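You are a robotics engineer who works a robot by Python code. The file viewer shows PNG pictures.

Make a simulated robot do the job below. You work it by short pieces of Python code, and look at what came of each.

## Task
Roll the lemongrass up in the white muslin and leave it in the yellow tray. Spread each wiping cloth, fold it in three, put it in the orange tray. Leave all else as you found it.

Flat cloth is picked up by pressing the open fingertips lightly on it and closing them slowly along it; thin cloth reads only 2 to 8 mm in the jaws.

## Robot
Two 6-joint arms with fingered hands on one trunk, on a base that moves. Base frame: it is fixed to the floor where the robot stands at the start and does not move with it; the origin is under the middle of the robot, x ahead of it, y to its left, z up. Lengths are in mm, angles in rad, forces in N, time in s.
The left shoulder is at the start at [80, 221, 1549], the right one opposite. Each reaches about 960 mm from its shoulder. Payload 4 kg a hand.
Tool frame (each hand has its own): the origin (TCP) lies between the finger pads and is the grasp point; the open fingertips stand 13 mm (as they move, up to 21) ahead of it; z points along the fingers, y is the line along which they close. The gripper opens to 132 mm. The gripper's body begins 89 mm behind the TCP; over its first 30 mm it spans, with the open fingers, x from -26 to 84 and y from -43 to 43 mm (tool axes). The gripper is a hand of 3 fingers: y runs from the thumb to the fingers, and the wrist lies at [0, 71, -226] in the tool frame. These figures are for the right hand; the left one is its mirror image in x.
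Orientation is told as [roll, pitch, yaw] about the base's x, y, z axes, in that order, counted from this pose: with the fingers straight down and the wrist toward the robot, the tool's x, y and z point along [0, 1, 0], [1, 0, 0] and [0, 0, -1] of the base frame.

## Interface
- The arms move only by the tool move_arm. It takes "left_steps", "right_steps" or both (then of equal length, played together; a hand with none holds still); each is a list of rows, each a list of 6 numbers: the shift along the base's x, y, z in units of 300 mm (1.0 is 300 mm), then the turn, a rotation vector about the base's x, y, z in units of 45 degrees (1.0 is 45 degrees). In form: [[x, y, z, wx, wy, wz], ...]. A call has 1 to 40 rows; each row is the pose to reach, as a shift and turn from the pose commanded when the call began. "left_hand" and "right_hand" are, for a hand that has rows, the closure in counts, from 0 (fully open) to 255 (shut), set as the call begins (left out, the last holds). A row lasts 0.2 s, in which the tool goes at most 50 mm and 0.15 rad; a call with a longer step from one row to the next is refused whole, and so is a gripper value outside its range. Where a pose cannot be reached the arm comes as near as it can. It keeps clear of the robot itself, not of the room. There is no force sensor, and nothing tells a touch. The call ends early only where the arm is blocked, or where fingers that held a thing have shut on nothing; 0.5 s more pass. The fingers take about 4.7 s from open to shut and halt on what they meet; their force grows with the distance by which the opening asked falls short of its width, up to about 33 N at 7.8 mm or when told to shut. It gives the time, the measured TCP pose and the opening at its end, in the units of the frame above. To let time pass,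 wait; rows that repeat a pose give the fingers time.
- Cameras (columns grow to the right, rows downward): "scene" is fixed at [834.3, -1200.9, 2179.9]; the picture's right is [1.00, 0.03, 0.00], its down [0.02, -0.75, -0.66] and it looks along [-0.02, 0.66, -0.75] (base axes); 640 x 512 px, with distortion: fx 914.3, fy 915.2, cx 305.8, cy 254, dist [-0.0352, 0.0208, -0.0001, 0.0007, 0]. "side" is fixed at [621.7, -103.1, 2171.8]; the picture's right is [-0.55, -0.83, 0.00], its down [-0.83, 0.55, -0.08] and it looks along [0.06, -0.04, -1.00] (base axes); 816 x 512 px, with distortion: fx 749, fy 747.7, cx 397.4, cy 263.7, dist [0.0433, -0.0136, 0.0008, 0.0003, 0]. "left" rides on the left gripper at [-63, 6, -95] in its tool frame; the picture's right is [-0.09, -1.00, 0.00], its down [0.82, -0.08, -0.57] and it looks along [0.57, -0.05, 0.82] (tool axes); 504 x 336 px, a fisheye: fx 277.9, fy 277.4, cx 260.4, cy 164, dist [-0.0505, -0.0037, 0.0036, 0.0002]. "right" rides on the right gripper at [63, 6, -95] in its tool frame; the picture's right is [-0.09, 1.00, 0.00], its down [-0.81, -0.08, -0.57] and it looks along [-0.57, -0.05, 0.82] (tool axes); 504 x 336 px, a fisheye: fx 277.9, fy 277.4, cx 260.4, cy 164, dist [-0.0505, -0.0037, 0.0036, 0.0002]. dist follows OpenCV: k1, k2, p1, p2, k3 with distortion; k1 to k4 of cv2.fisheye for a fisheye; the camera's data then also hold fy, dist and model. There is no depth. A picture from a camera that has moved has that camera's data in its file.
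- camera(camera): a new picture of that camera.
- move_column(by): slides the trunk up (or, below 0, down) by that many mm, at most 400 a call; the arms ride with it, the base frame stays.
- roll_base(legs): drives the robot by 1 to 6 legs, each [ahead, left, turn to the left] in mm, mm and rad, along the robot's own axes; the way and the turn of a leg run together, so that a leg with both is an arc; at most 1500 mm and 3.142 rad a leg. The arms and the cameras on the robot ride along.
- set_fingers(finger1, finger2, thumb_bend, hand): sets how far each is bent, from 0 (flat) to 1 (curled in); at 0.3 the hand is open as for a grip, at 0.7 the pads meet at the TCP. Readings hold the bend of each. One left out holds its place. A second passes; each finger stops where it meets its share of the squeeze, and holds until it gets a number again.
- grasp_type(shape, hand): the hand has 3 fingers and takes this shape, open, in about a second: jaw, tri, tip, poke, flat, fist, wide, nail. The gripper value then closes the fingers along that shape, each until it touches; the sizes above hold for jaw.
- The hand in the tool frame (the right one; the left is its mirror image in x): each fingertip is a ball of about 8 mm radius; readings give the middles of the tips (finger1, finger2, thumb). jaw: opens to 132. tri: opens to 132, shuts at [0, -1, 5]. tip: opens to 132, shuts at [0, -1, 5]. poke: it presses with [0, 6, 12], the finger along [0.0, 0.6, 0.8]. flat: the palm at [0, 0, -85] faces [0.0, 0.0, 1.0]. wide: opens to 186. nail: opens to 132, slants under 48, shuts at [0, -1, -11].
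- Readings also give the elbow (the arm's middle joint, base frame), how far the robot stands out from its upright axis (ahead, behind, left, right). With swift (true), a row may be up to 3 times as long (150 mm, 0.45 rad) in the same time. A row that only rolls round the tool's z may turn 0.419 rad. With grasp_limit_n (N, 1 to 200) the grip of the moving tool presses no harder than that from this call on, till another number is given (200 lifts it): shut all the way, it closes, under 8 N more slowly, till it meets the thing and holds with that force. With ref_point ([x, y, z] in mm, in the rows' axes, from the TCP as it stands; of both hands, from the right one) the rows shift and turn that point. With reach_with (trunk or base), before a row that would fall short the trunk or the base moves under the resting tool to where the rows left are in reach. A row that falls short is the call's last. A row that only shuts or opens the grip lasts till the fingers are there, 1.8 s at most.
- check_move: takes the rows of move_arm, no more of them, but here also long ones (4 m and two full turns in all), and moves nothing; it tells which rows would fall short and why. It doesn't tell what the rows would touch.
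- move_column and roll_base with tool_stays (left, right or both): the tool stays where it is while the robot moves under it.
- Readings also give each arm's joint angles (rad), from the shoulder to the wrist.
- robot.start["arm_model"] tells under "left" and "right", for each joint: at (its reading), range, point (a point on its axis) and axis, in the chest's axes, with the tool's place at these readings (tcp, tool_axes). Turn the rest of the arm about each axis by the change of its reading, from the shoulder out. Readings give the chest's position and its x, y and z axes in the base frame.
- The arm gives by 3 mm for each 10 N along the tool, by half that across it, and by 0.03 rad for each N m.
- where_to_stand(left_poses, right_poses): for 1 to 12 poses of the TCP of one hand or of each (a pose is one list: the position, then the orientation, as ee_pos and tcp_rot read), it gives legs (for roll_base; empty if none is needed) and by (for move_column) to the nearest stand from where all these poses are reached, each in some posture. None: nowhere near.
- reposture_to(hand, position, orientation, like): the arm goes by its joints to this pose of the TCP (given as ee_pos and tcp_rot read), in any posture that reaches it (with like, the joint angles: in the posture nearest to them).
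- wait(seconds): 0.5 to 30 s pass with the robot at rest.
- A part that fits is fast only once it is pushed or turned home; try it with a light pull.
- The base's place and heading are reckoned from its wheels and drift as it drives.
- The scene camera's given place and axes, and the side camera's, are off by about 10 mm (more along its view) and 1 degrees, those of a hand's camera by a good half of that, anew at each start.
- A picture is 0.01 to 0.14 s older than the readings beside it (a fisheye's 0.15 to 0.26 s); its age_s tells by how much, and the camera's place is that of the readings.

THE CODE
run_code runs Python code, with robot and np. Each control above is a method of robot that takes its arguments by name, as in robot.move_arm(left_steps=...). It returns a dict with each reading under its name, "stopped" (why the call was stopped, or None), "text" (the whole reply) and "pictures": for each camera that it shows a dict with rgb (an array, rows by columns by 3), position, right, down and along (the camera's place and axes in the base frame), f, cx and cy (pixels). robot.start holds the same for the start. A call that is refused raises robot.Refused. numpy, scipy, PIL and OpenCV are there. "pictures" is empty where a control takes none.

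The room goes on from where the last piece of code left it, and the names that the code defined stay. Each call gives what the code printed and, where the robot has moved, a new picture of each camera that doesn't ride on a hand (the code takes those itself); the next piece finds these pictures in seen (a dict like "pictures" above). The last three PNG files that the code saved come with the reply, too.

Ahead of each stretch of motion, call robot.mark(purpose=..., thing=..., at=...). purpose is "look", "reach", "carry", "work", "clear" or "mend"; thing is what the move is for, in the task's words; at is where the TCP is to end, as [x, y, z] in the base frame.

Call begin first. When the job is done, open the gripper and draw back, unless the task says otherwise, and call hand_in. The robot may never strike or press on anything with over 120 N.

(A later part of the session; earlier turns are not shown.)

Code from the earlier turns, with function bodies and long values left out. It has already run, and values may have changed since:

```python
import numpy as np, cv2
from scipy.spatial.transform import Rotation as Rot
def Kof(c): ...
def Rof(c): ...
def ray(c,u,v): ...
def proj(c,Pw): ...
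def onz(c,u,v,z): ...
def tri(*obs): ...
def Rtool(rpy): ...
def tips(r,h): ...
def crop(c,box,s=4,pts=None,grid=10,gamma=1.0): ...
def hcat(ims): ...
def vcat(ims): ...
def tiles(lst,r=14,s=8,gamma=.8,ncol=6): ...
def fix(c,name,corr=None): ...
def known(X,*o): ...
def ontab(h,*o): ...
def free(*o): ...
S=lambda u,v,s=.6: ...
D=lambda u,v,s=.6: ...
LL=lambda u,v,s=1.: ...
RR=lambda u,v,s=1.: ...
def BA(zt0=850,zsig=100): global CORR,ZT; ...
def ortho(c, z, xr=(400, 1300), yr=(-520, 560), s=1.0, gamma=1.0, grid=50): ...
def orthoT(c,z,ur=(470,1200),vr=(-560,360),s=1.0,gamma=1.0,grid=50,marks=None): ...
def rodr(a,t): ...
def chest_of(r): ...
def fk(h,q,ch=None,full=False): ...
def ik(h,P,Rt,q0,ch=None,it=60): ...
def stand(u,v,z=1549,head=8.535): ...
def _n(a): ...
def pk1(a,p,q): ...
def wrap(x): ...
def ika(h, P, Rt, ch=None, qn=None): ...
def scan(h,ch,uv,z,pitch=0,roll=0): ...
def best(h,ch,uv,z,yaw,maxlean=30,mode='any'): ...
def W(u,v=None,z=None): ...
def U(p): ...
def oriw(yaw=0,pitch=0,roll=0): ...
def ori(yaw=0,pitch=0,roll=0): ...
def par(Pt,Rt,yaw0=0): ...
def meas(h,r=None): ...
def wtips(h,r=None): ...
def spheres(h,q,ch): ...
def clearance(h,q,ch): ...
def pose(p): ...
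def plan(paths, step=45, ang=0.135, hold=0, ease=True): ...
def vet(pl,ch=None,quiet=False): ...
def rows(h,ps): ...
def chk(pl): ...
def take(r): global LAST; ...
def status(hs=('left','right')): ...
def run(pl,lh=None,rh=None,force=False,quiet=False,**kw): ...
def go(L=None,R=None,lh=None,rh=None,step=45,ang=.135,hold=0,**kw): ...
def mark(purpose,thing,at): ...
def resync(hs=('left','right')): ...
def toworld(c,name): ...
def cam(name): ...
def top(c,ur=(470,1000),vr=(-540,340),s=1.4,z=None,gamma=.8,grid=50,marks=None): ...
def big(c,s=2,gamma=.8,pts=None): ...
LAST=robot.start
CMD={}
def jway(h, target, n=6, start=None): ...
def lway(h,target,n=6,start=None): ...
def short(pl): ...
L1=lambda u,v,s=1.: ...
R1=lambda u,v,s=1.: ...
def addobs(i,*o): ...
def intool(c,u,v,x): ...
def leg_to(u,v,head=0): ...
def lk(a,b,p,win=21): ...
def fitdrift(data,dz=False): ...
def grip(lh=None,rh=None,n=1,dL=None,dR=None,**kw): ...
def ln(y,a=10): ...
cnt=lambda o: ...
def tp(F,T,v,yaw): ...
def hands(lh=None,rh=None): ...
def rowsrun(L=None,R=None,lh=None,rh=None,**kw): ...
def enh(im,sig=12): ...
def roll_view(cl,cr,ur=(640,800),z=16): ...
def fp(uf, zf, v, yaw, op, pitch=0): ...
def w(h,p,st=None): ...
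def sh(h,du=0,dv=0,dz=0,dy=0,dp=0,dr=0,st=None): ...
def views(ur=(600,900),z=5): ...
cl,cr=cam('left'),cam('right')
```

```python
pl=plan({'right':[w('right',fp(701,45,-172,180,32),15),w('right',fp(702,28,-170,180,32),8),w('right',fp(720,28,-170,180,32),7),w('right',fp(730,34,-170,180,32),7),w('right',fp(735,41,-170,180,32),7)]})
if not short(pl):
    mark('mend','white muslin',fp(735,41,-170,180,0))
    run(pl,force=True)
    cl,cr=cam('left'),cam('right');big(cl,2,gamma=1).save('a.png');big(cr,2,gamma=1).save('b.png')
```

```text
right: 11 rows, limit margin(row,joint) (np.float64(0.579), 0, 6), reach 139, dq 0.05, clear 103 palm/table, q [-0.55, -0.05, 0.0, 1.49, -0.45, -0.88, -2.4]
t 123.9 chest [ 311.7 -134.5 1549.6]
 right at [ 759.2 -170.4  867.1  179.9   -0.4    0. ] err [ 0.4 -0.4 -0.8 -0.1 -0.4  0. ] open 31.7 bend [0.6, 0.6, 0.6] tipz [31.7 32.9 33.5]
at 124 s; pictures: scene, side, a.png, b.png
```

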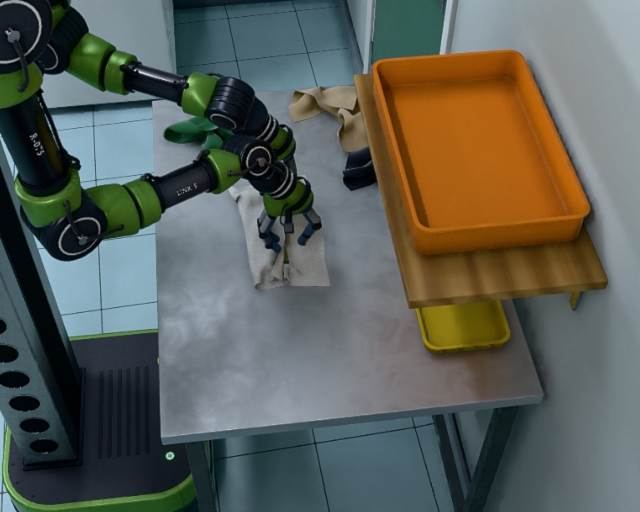

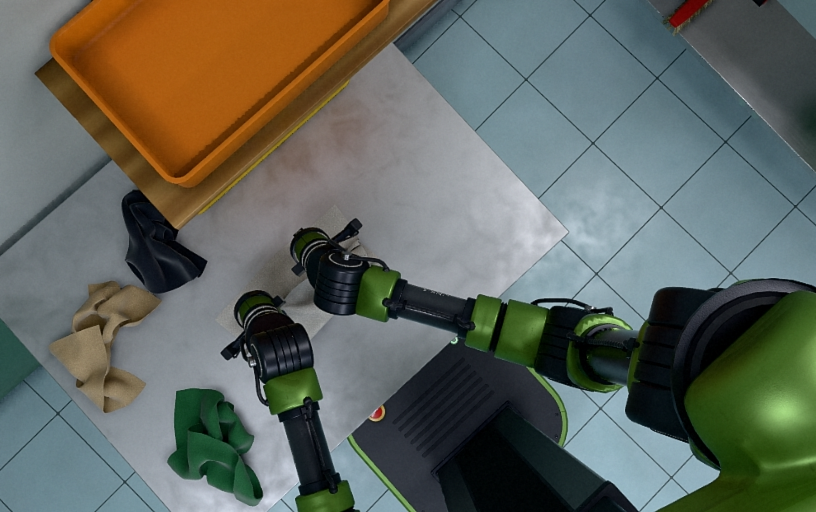

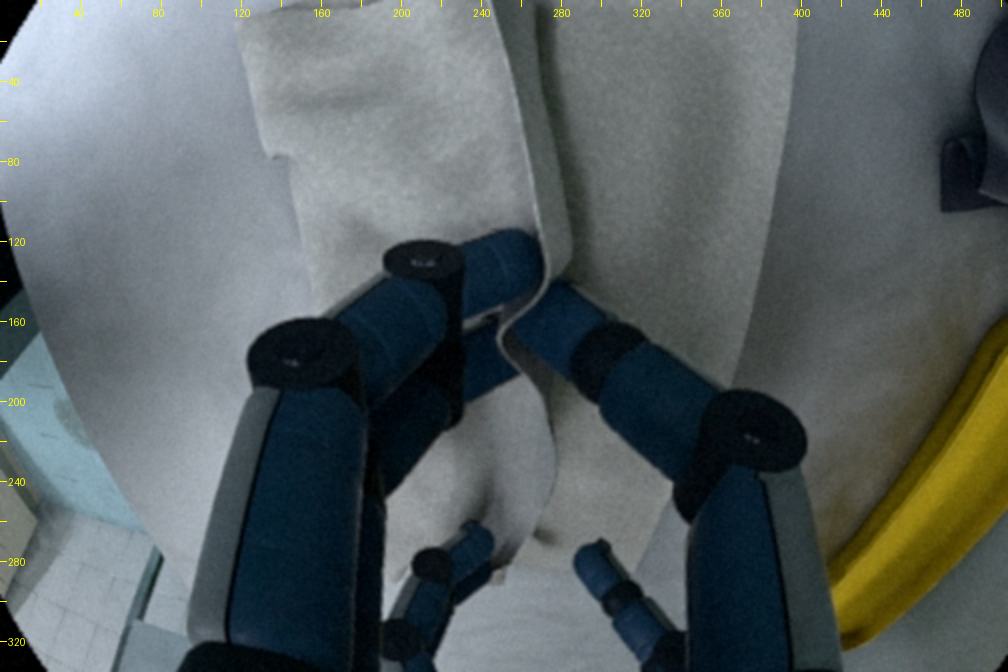

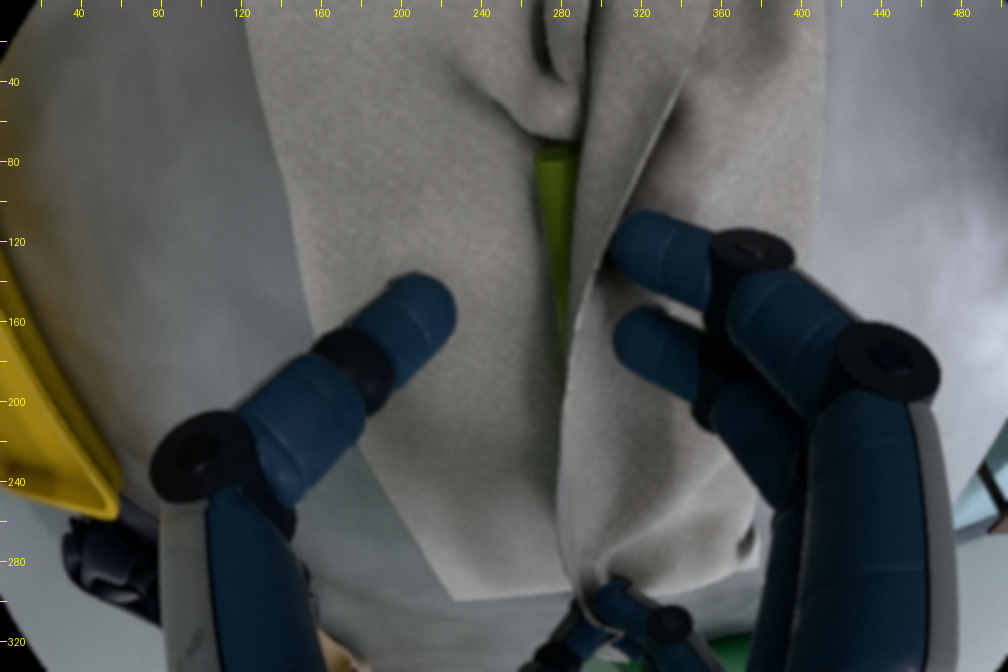

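```python
grip(rh=255,n=6,dR=[-9,0,-3],grasp_limit_n=20)
cr=cam('right');big(cr,2,gamma=1).save('b.png')
mark('work','white muslin',(760,-170,851))
go(L=[(752,-42,868,-180,-20,0),(760,-42,851,-180,-45,0)],R=[(753,-170,864,180,-20,0),(761,-170,851,180,-45,0)],step=10,ang=.12,force=True)
cl,cr=hands();views(z=15)
```

```text
t 128.2
 right at [ 750.4 -170.5  864.3  179.9   -0.3    0. ] err [ 0.7 -0.5 -0.6 -0.1 -0.3  0. ] open 0.0 bend [0.71, 0.71, 0.7] tipz [27.3 28.1 29.5]
left: 7 rows, limit margin(row,joint) (np.float64(0.113), 6, 6), reach 21, dq 0.26, clear 33 wrist/shelf, q [-0.26, 0.46, 0.0, 0.7, 0.02, -1.25, -2.89]
right: 7 rows, limit margin(row,joint) (np.float64(0.209), 6, 6), reach 8, dq 0.35, clear 23 wrist/shelf, q [-0.37, 0.57, 0.0, 0.5, 0.04, -1.16, -2.79]
arm-arm -16
t 131.3 chest [ 313.7 -134.4 1549.6]
 left at [ 761.3  -42.3  850.4 -179.9  -44.8   -0.3] err [ 1.3 -0.3 -0.6  0.1  0.2 -0.3] open 0.0 bend [0.71, 0.71, 0.7] tipz [19.8 19.1 13.7]
 right at [ 762.2 -170.   849.8  180.1  -45.1   -0.1] err [ 1.2 -0.  -1.2  0.1 -0.1 -0.1] open 0.0 bend [0.72, 0.72, 0.7] tipz [16.8 18.7 14.6]
at 132 s; pictures: scene, side, b.png, a.png, c.png
```

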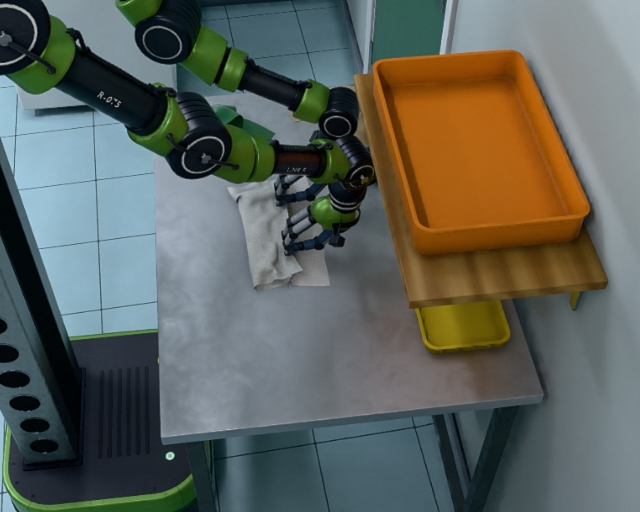

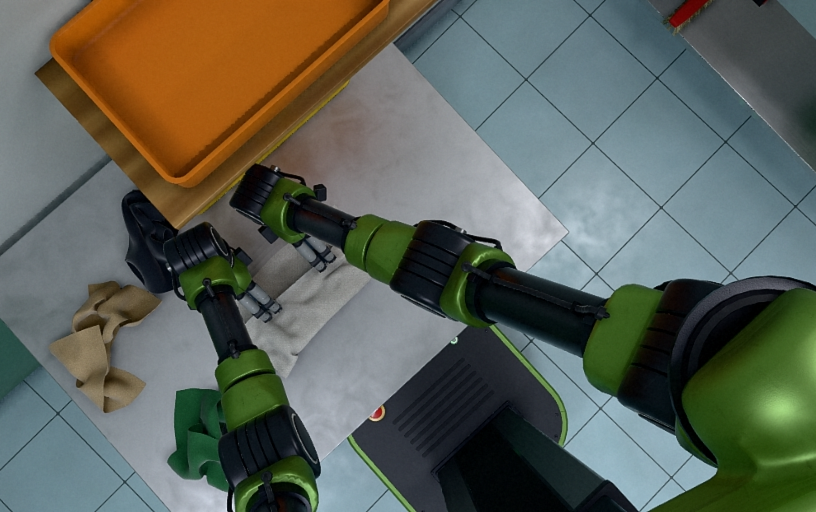

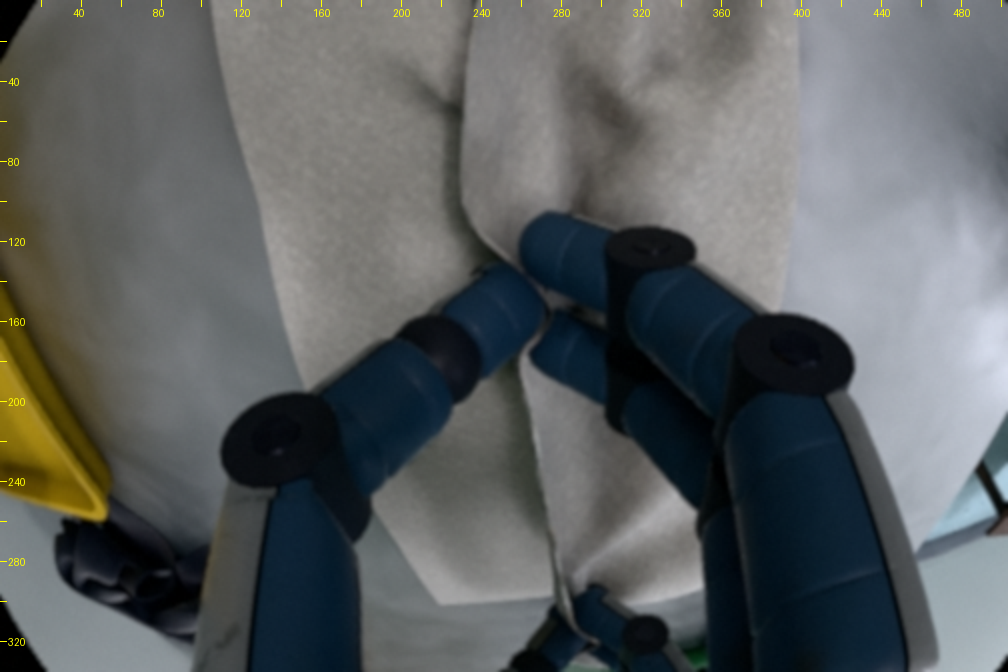

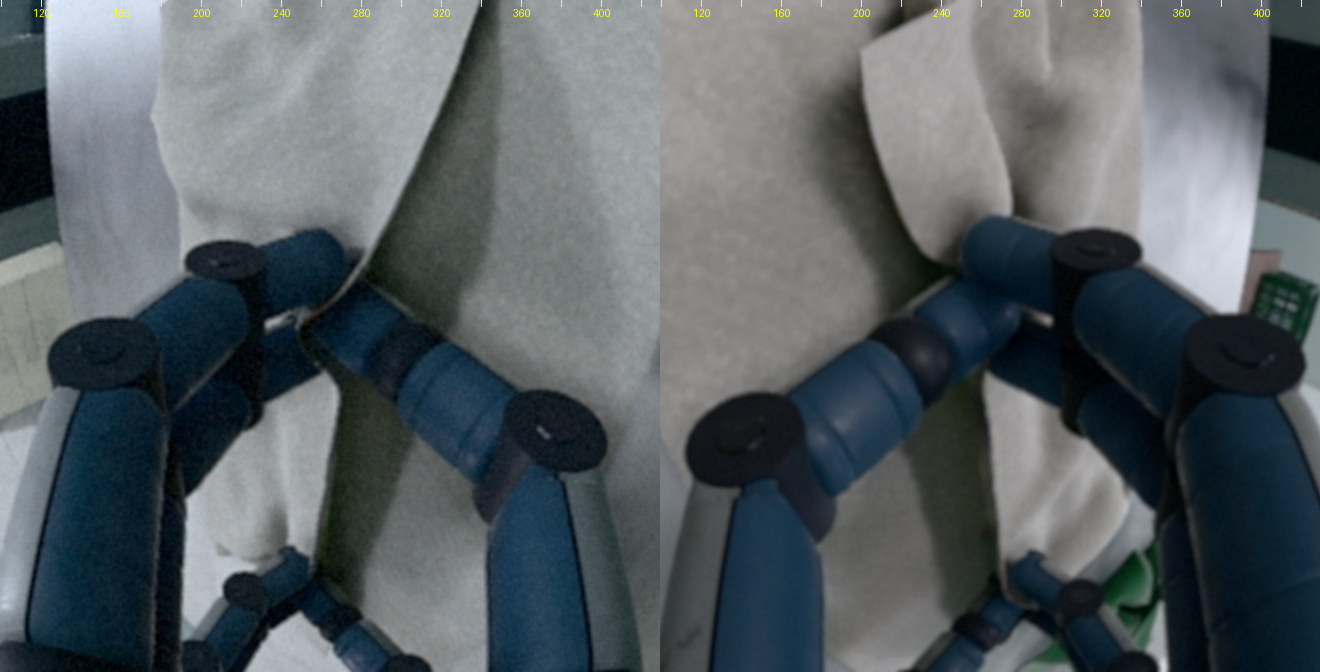

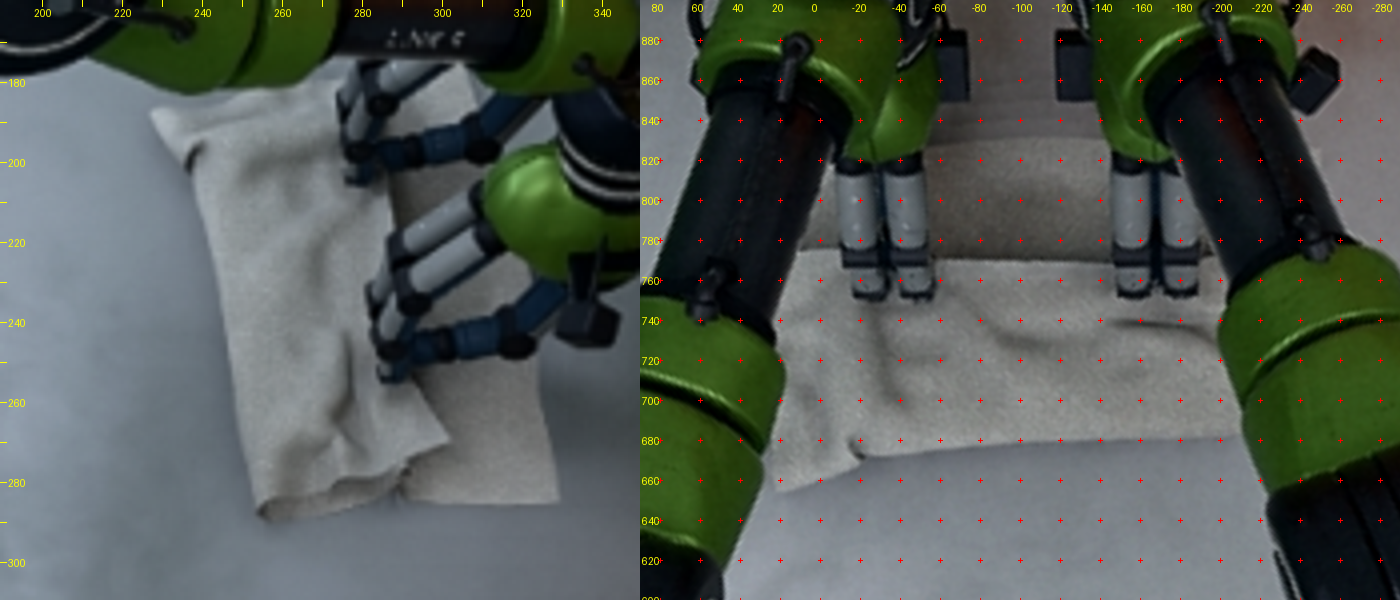

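```python
mark('clear','white muslin',(780,-225,895))
rowsrun(L=[sh('left',2*i,0,1.5*i,0,1.5*i) for i in(1,2,3)],R=[sh('right',2*i,0,1.5*i,0,1.5*i) for i in(1,2,3)],lh=cnt(24),rh=cnt(24))
go(L=[(783,-40,864,-178,-28,0,12),(775,20,905,-160,-5,0)],R=[(784,-172,864,178,-28,0),(775,-228,905,160,-5,0)])
r=take(robot.grasp_type(shape='tip',hand='left'));r=take(robot.grasp_type(shape='tip',hand='right'))
print(r['t'],r['left_fingertips'],r['right_fingertips'],r['left_opening']);status()
cl,cr=cam('left'),cam('right');big(cl,2,gamma=1).save('a.png');big(cr,2,gamma=1).save('b.png');views(z=5)
```

```text
t 132.7
 left at [ 767.1  -42.   855.3 -179.9  -40.5   -0.3] err [ 1.1 -0.  -0.2  0.1 -0.  -0.3] open 26.2 bend [0.63, 0.63, 0.62] tipz [33.9 34.6  9.1]
 right at [ 767.2 -170.6  854.7  180.1  -40.9   -0.2] err [ 0.2 -0.6 -0.8  0.1 -0.4 -0.2] open 26.2 bend [0.63, 0.63, 0.62] tipz [34.4 34.3  8.7]
left: 6 rows, limit margin(row,joint) (np.float64(0.155), 0, 6), reach 56, dq 0.16, clear 26 wrist/shelf, q [-0.26, -0.08, 0.0, 1.65, -0.41, -1.09, -2.44]
right: 6 rows, limit margin(row,joint) (np.float64(0.266), 0, 6), reach 42, dq 0.17, clear 13 wrist/shelf, q [-0.42, -0.02, 0.0, 1.59, -0.47, -1.16, -2.28]
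arm-arm -16
t 134.6 chest [ 311.8 -134.4 1549.6]
 left at [ 777.1   19.8  905.5 -160.    -4.8   -0.2] err [ 2.1 -0.2  0.5 -0.   0.2 -0.2] open 25.8 bend [0.63, 0.63, 0.62] tipz [71.8 72.  70.4]
 right at [ 775.8 -228.1  904.3  159.9   -5.3   -0.1] err [ 0.8 -0.1 -0.7 -0.1 -0.3 -0.1] open 25.5 bend [0.63, 0.63, 0.62] tipz [72.5 70.8 69.4]
136.4 [[-11.7, 73.4, 5.0], [12.3, 74.2, 5.2], [-0.4, -75.1, 3.9]] [[11.9, 71.7, 5.9], [-12.3, 72.2, 5.8], [-0.3, -73.9, 5.1]] 131.8
 left at [ 776.4   20.2  905.5 -160.2   -5.    -0.1] err [ 1.4  0.2  0.5 -0.2  0.  -0.1] open 131.8 bend [0.3, 0.3, 0.28] tipz [77.  76.2 65.6]
 right at [ 775.5 -228.5  904.5  160.    -5.2    0. ] err [ 0.5 -0.5 -0.5 -0.  -0.2  0. ] open 130.9 bend [0.31, 0.31, 0.3] tipz [75.3 74.7 63.2]
at 136 s; pictures: scene, side, a.png, b.png, c.png
```

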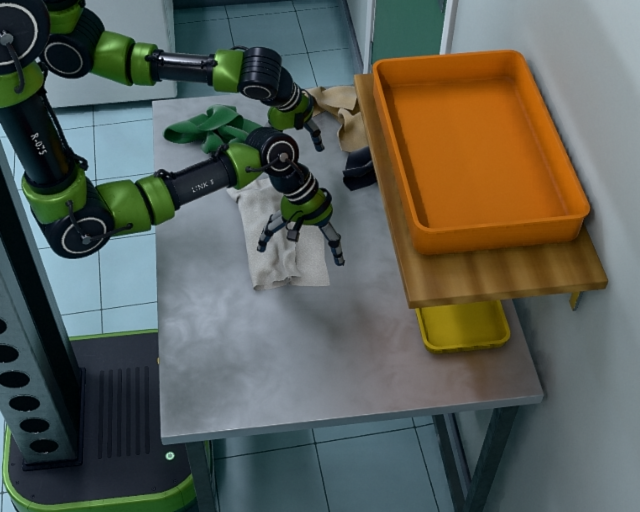

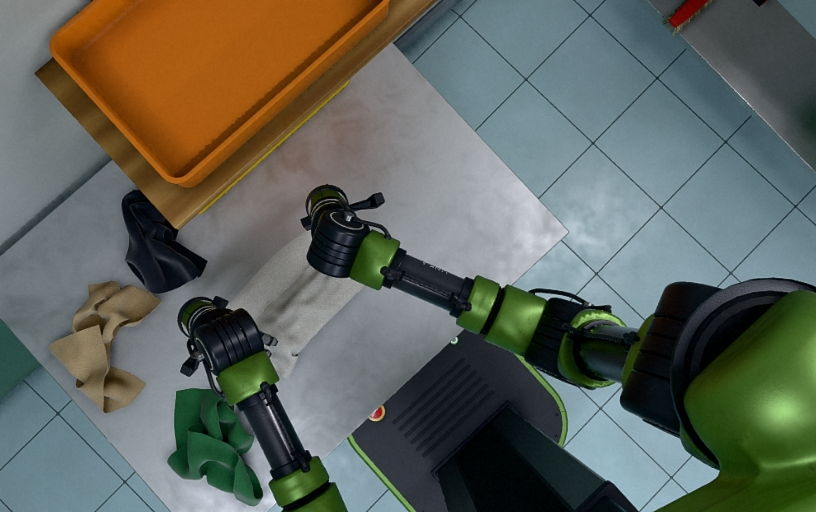

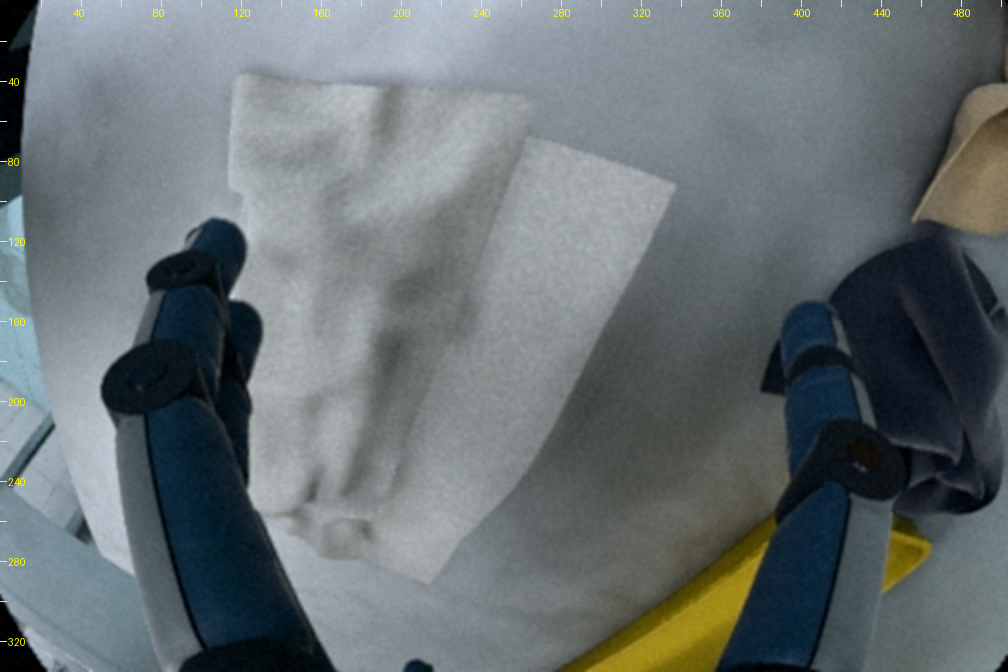

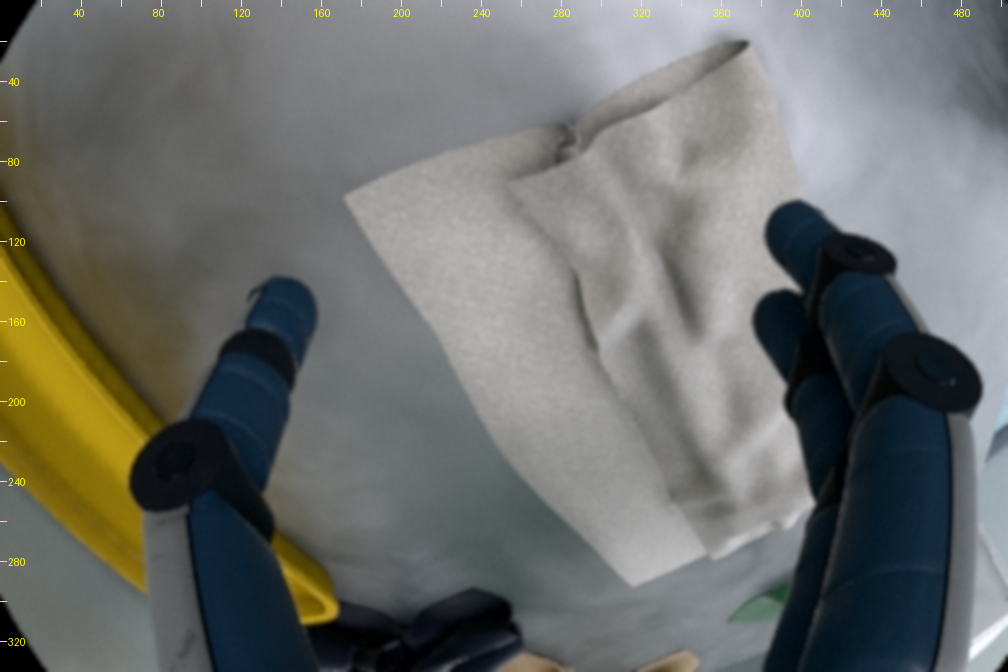

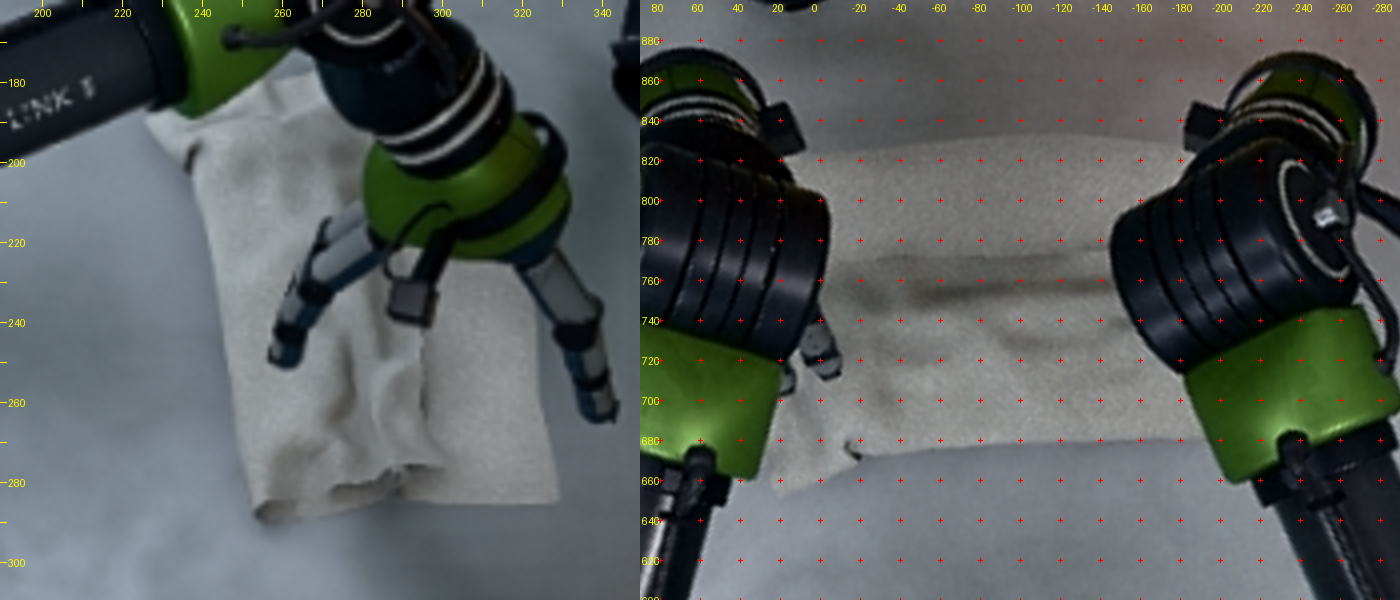

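```python
print(onz(cl,337,92.3,ZT),onz(cl,214,291,ZT),onz(cr,171.5,97.5,ZT),onz(cr,316,292,ZT))
hcat([top(cl,(640,860),(-120,80),3,grid=20,gamma=1),top(cr,(640,860),(-280,-80),3,grid=20,gamma=1)]).save('a.png')
tl=(815,6,850,90,0,0);tr=(820,-216,850,-90,0,0)
wl=jway('left',(805,15,885,85,8,0),10)+[tl];wr=jway('right',(810,-225,885,-85,8,0),10)+[tr]
print(np.array(wl));print(np.array(wr))
pl=plan({'left':wl,'right':wr},ang=.145);vet(pl)
sv=dict(CMD);CMD.update({'left':np.array(tl,float),'right':np.array(tr,float)})
vet(plan({'left':[(815,-10,835,90,0,0),(770,-10,920,90,10,0),(730,-10,985,90,20,0),(620,-10,900,90,35,0),(590,-10,845,90,45,0)],'right':[(820,-200,835,-90,0,0),(770,-200,920,-90,10,0),(730,-200,985,-90,20,0),(620,-200,900,-90,35,0),(590,-200,845,-90,45,0)]}))
CMD.update(sv)
```

```text
[817.4  45.3 821.9] [ 827.3 -251.   821.9] [ 827.5 -254.   821.9] [817.3  39.1 821.9]
[[ 782.6  -22.3  902.6 -140.    -1.5  -17.8]
 [ 801.6  -53.8  911.  -118.     7.   -32.1]
 [ 827.7  -69.4  923.9  -93.4   19.6  -40.5]
 [ 855.   -68.   934.9  -66.2   33.7  -41.3]
 [ 877.2  -52.7  939.2  -37.2   45.4  -34.2]
 [ 888.8  -29.1  934.4   -8.    50.6  -22.1]
 [ 886.4   -4.8  921.9   19.5   47.7   -9.5]
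 [ 869.6   13.4  905.5   44.2   37.8   -0.7]
 [ 840.9   20.5  891.1   65.9   23.8    2.5]
 [ 805.    15.   885.    85.     8.     0. ]
 [ 815.     6.   850.    90.     0.     0. ]]
[[ 782.2 -186.3  902.5  140.3   -1.8   17.7]
 [ 800.6 -154.8  910.6  118.6    6.3   32. ]
 [ 826.5 -138.8  923.3   94.3   18.6   40.6]
 [ 854.1 -139.5  934.3   67.3   32.6   41.8]
 [ 877.  -154.4  938.6   38.4   44.4   35. ]
 [ 889.7 -177.9  934.2    9.3   50.    23. ]
 [ 888.6 -202.8  921.8  -18.4   47.4   10.4]
 [ 873.  -221.9  905.6  -43.4   37.9    1.2]
 [ 845.2 -230.   891.2  -65.5   23.9   -2.3]
 [ 810.  -225.   885.   -85.     8.     0. ]
 [ 820.  -216.   850.   -90.     0.     0. ]]
left: 33 rows, limit margin(row,joint) (np.float64(0.558), 31, 5), reach 82, dq 0.24, clear 94 wrist/shelf, q [-0.02, 0.17, 0.0, 1.18, 0.71, -1.39, 1.45]
right: 33 rows, limit margin(row,joint) (np.float64(0.654), 31, 5), reach 74, dq 0.26, clear 34 wrist/shelf, q [-0.16, 0.21, 0.0, 1.13, 0.72, -1.29, 1.54]
arm-arm 50
left: 9 rows, limit margin(row,joint) (np.float64(0.169), 8, 6), reach 98, dq 0.65, clear 59 palm/table, q [-0.55, -0.68, 0.0, 1.63, -1.49, 0.27, -2.83]
right: 9 rows, limit margin(row,joint) (np.float64(0.152), 7, 4), reach 89, dq 1.30, clear 51 wrist/shelf, q [-1.1, -0.59, 0.0, 1.6, -1.41, -0.19, -2.61]
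arm-arm 96
at 136 s; pictures: a.png
```

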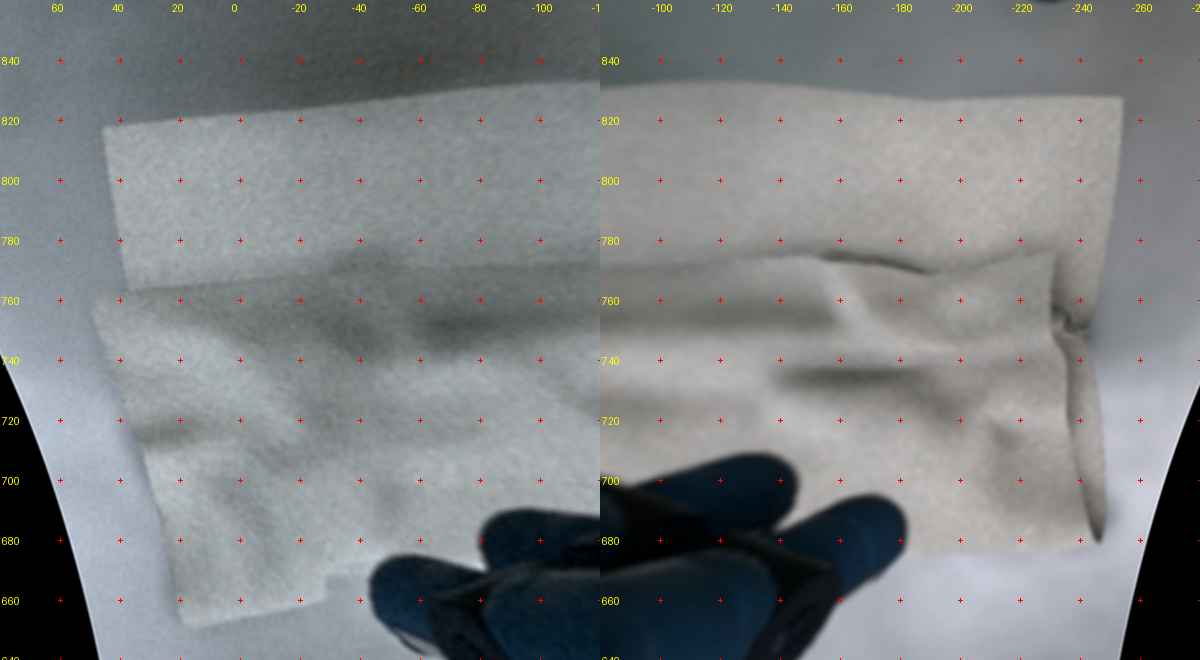

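```python
tl=(813.3,10.5,842,98,0,0);tr=(819,-219.5,843,-88,0,0)
wl=np.array(jway('left',(808,15,875,92,6,0),10));wr=np.array(jway('right',(812,-225,875,-84,6,0),10))
bump=np.sin(np.linspace(0,np.pi,11)[1:])**1.5
wl[:,1]+=50*bump;wr[:,1]-=50*bump;wl[:,0]-=35*bump;wr[:,0]-=35*bump
pl=plan({'left':[tuple(x) for x in wl]+[tl+(14,)],'right':[tuple(x) for x in wr]+[tr]},ang=.143);ok=vet(pl)
if ok and not short(pl):
    mark('reach','white muslin',tr)
    run(pl,lh=cnt(32),rh=cnt(32),quiet=True);status();print(LAST['left_fingertips'],LAST['right_fingertips'])
    cl,cr=hands()
    hcat([top(cl,(740,880),(-80,80),4,grid=20,gamma=1,marks=wtips('left')),top(cr,(740,880),(-290,-130),4,grid=20,gamma=1,marks=wtips('right'))]).save('b.png')
```

```text
left: 35 rows, limit margin(row,joint) (np.float64(0.628), 31, 5), reach 84, dq 0.14, clear 90 palm/table, q [-0.01, 0.15, 0.0, 1.19, 0.72, -1.29, 1.53]
right: 35 rows, limit margin(row,joint) (np.float64(0.642), 31, 5), reach 68, dq 0.13, clear 37 wrist/shelf, q [-0.15, 0.22, 0.0, 1.09, 0.73, -1.3, 1.49]
arm-arm 69
['left hand would fall short: row 23, 24, 25, 26, 27, 28, 29, 30, 31, 32, 33, 34, 35 (row 23: joint 6 at its end (1 is at the shoulder); short by 4.0 mm and 2.566 rad; another posture of the arm reaches the last pose; with reach_with the robot looks for a place from which the rows are in reach)', 'right hand would fall short: row 24, 25, 26, 27, 28, 29, 30, 31, 32, 33, 34, 35 (row 24: joint 6 at its end (1 is at the shoulder); short by 3.0 mm and 2.409 rad; another posture of the arm reaches the last pose; with reach_with the robot looks for a place from which the rows are in reach)']
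at 136 s; pictures: scene, side
```

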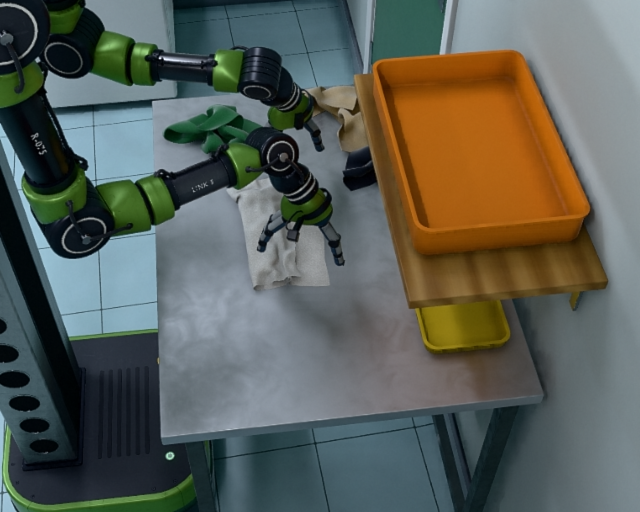

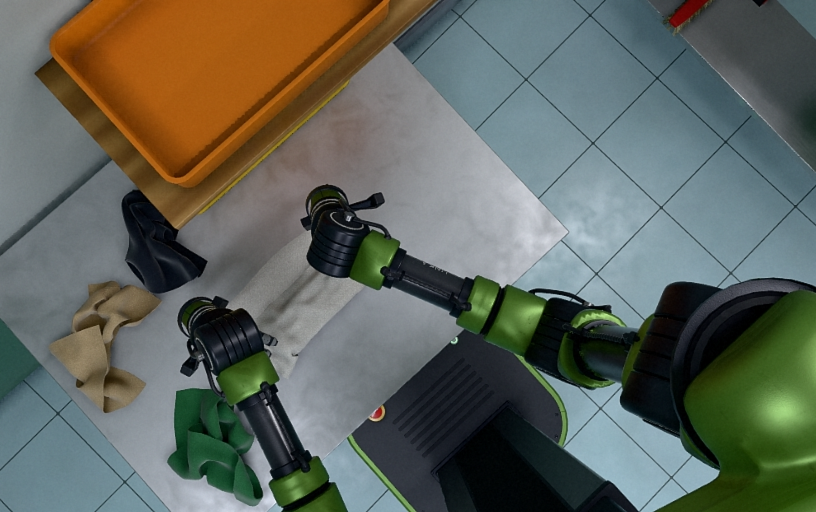

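```python
def rows(h,ps):
    P0_,R0_=pose(CMD[h]);o=[];prev=np.zeros(3)
    for p in ps:
        P,R=pose(p);rv=Rot.from_matrix(R@R0_.T).as_rotvec();a=np.linalg.norm(rv)
        if a>1e-6:
            alt=rv*(a-2*np.pi)/a
            if np.linalg.norm(alt-prev)<np.linalg.norm(rv-prev):rv=alt
        prev=rv;o.append([float(x) for x in np.r_[(P-P0_)/300,rv/(np.pi/4)]])
    return o
try: bad=short(pl)
except Exception as e: print(e);bad=True
if not bad:
    mark('reach','white muslin',tr)
    run(pl,lh=cnt(32),rh=cnt(32),quiet=True);status();print(LAST['left_fingertips'],LAST['right_fingertips'])
    cl,cr=hands()
    hcat([top(cl,(740,880),(-80,80),4,grid=20,gamma=1,marks=wtips('left')),top(cr,(740,880),(-290,-130),4,grid=20,gamma=1,marks=wtips('right'))]).save('b.png')
```

```text
left at [814.4  10.6 842.5  97.8  -0.1  -0.1] err [ 1.1  0.1  0.5 -0.2 -0.1 -0.1] open 30.8 bend [0.61, 0.6, 0.61] tipz [7.7 7.8 8.7]
 right at [ 818.9 -219.7  841.9  -87.8   -0.3   -0. ] err [-0.1 -0.2 -1.1  0.2 -0.3 -0. ] open 31.5 bend [0.6, 0.6, 0.61] tipz [6.1 7.6 7.7]
[[-12.4, 24.1, 4.9], [12.3, 23.6, 4.8], [0.1, -25.2, 4.0]] [[11.9, 24.2, 5.9], [-12.0, 24.3, 4.5], [-0.3, -23.8, 4.3]]
at 144 s; pictures: scene, side, a.png, b.png
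```

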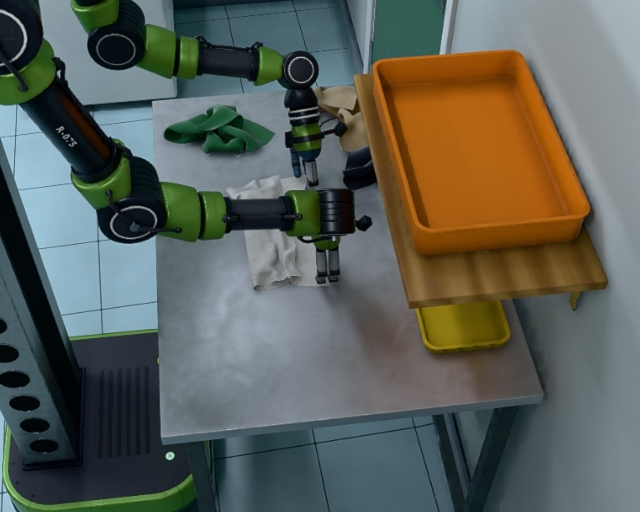

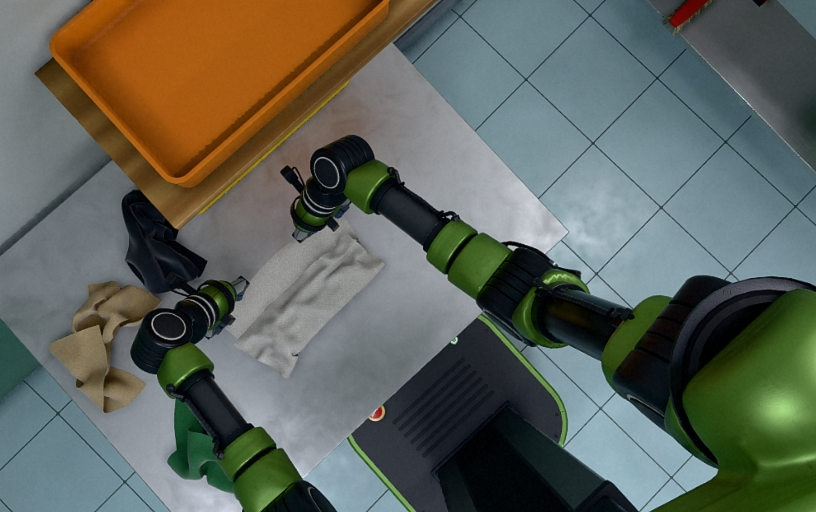

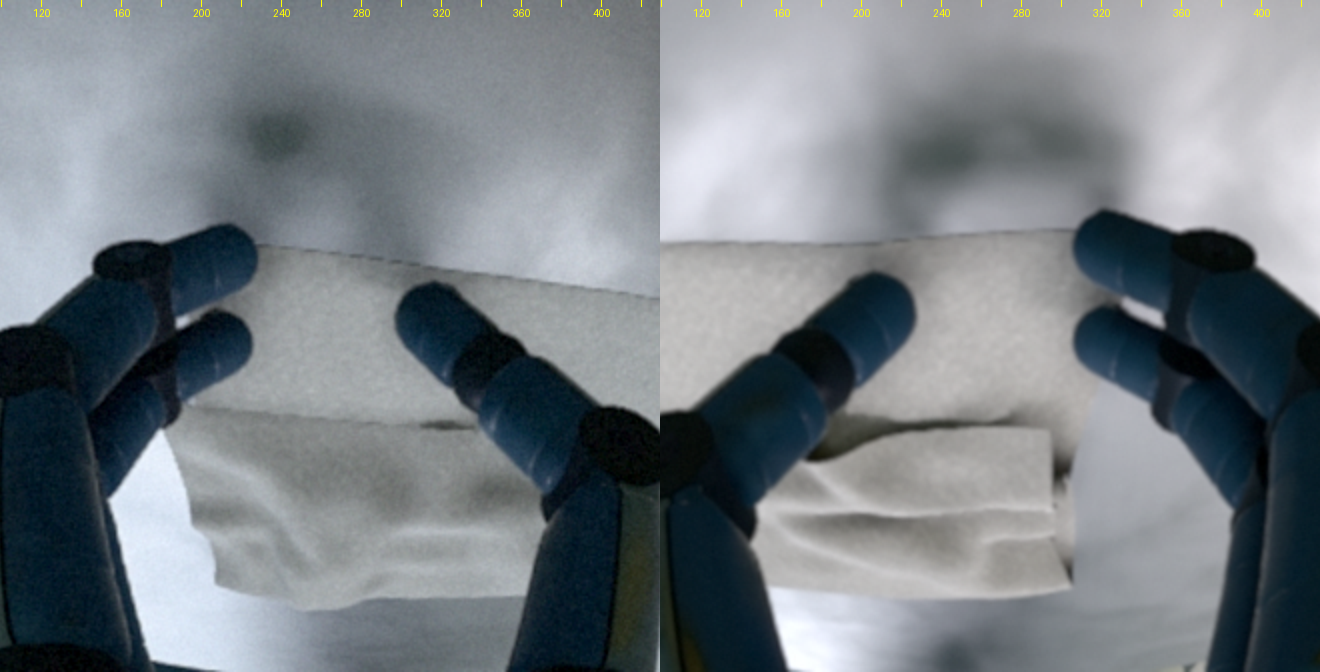

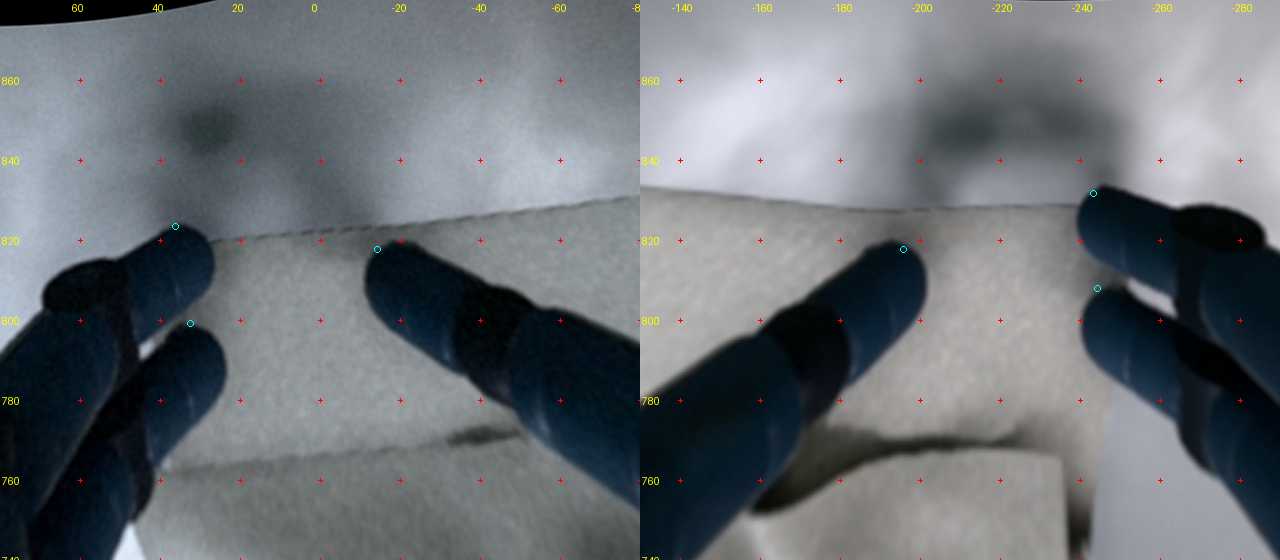

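```python
mark('work','white muslin',(821,-204,835))
go(L=[(812,10.5,833.3,98,0,0)],R=[(821,-218.5,834.8,-88,0,0)],step=5,quiet=True);status()
grip(lh=255,rh=255,n=5,dL=[2,-15,0],dR=[-.5,15,0],grasp_limit_n=20)
print(LAST['left_fingertips'],LAST['right_fingertips'])
cl,cr=hands()
```

```text
left at [813.9  10.7 835.1  97.8  -0.1  -0.1] err [ 1.9  0.2  1.8 -0.2 -0.1 -0.1] open 31.1 bend [0.61, 0.6, 0.61] tipz [0.3 0.4 1.3]
 right at [ 821.9 -218.6  835.4  -87.8   -0.2    0.1] err [ 0.9 -0.1  0.6  0.2 -0.2  0.1] open 31.5 bend [0.6, 0.6, 0.6] tipz [-0.5  1.   1.3]
t 146.3
 left at [816.5  -4.8 835.4  97.8   0.   -0.2] err [ 2.5 -0.3  2.1 -0.2  0.  -0.2] open 0.0 bend [0.7, 0.7, 0.7] tipz [ 0.1 -0.7  0.9]
 right at [ 821.1 -203.3  836.2  -87.8   -0.2    0.1] err [ 0.6  0.2  1.4  0.2 -0.2  0.1] open 0.0 bend [0.71, 0.7, 0.7] tipz [-0.1  0.8  1.2]
[[-11.7, 5.4, 5.4], [11.6, 6.9, 6.2], [0.8, -8.2, 4.7]] [[11.9, 6.7, 6.4], [-12.2, 8.0, 5.6], [0.1, -9.0, 5.1]]
at 147 s; pictures: scene, side, a.png
```

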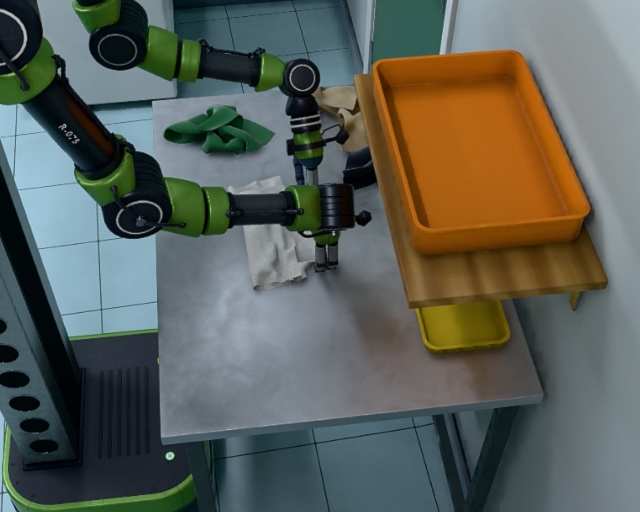

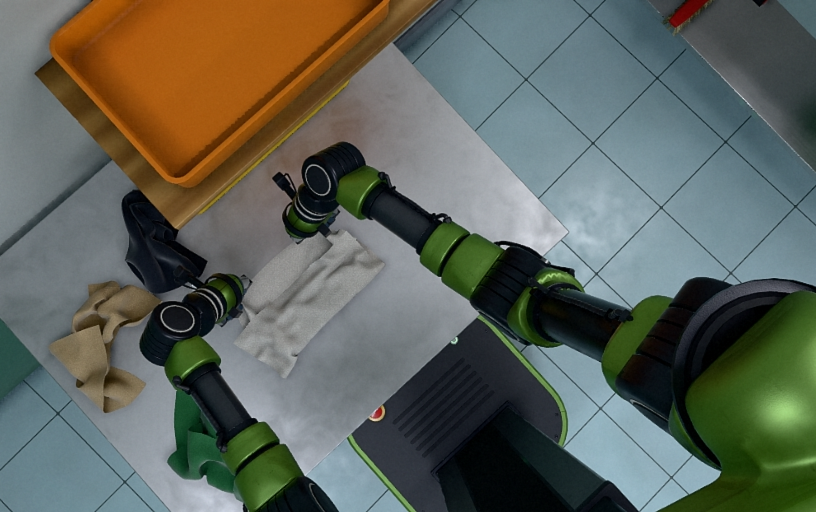

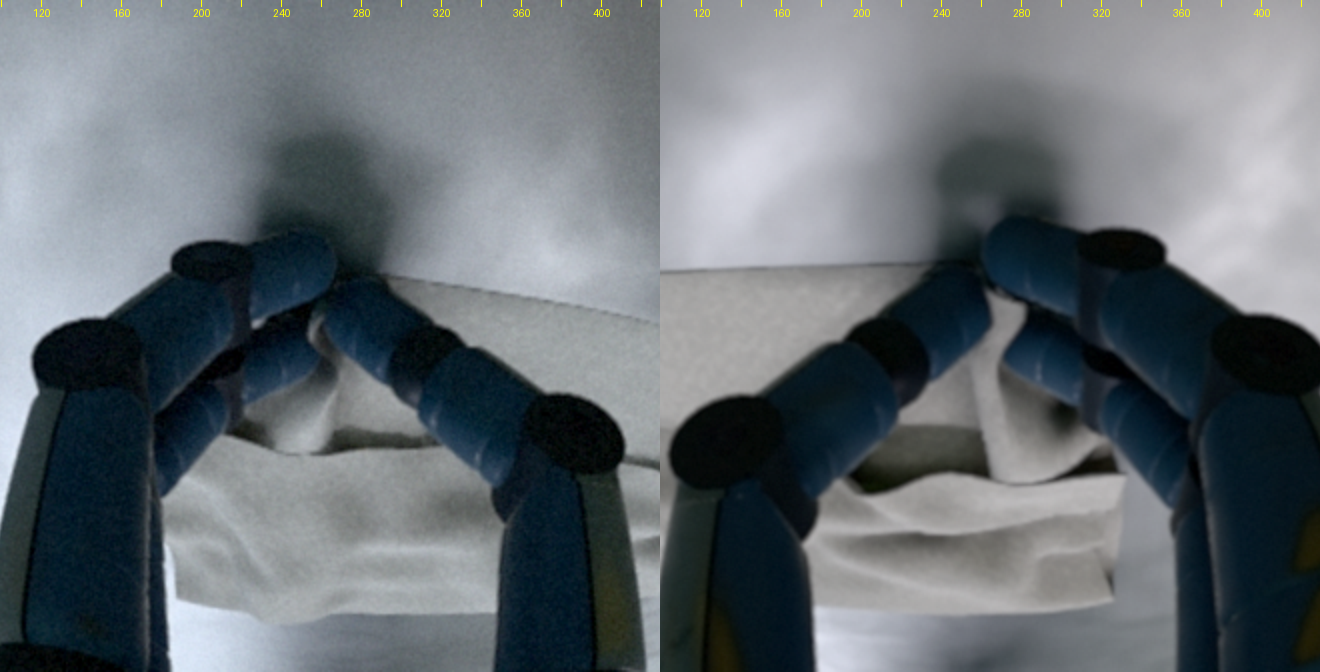

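```python
mark('work','white muslin',(760,-204,935))
pl=plan({'left':[(808,-4,855,96,2,0),(778,-3,895,92,8,0),(760,-3,935,90,12,0)],'right':[(814,-204,856,-88,2,0),(782,-205,896,-90,8,0),(762,-205,936,-90,12,0)]},step=12)
if vet(pl) and not short(pl):
    run(pl,quiet=True);status()
    cl,cr=hands();views(z=15)
```

```text
left: 10 rows, limit margin(row,joint) (np.float64(0.589), 9, 5), reach 88, dq 0.07, clear 93 palm/table, q [-0.06, -0.15, 0.0, 1.77, 0.69, -1.42, 1.52]
right: 10 rows, limit margin(row,joint) (np.float64(0.697), 9, 5), reach 72, dq 0.09, clear 40 wrist/shelf, q [-0.24, -0.12, 0.0, 1.75, 0.66, -1.31, 1.66]
arm-arm 106
 left at [761.8  -3.1 935.1  90.1  11.9  -0.1] err [ 1.8 -0.1  0.1  0.1 -0.1 -0.1] open 0.0 bend [0.74, 0.72, 0.7] tipz [104.2  98.3 102.5]
 right at [ 762.8 -204.5  935.5  -90.    11.9   -0.1] err [ 0.8  0.5 -0.5  0.  -0.1 -0.1] open 0.0 bend [0.73, 0.71, 0.7] tipz [104.2  98.5 102. ]
at 150 s; pictures: scene, side, a.png, c.png
```

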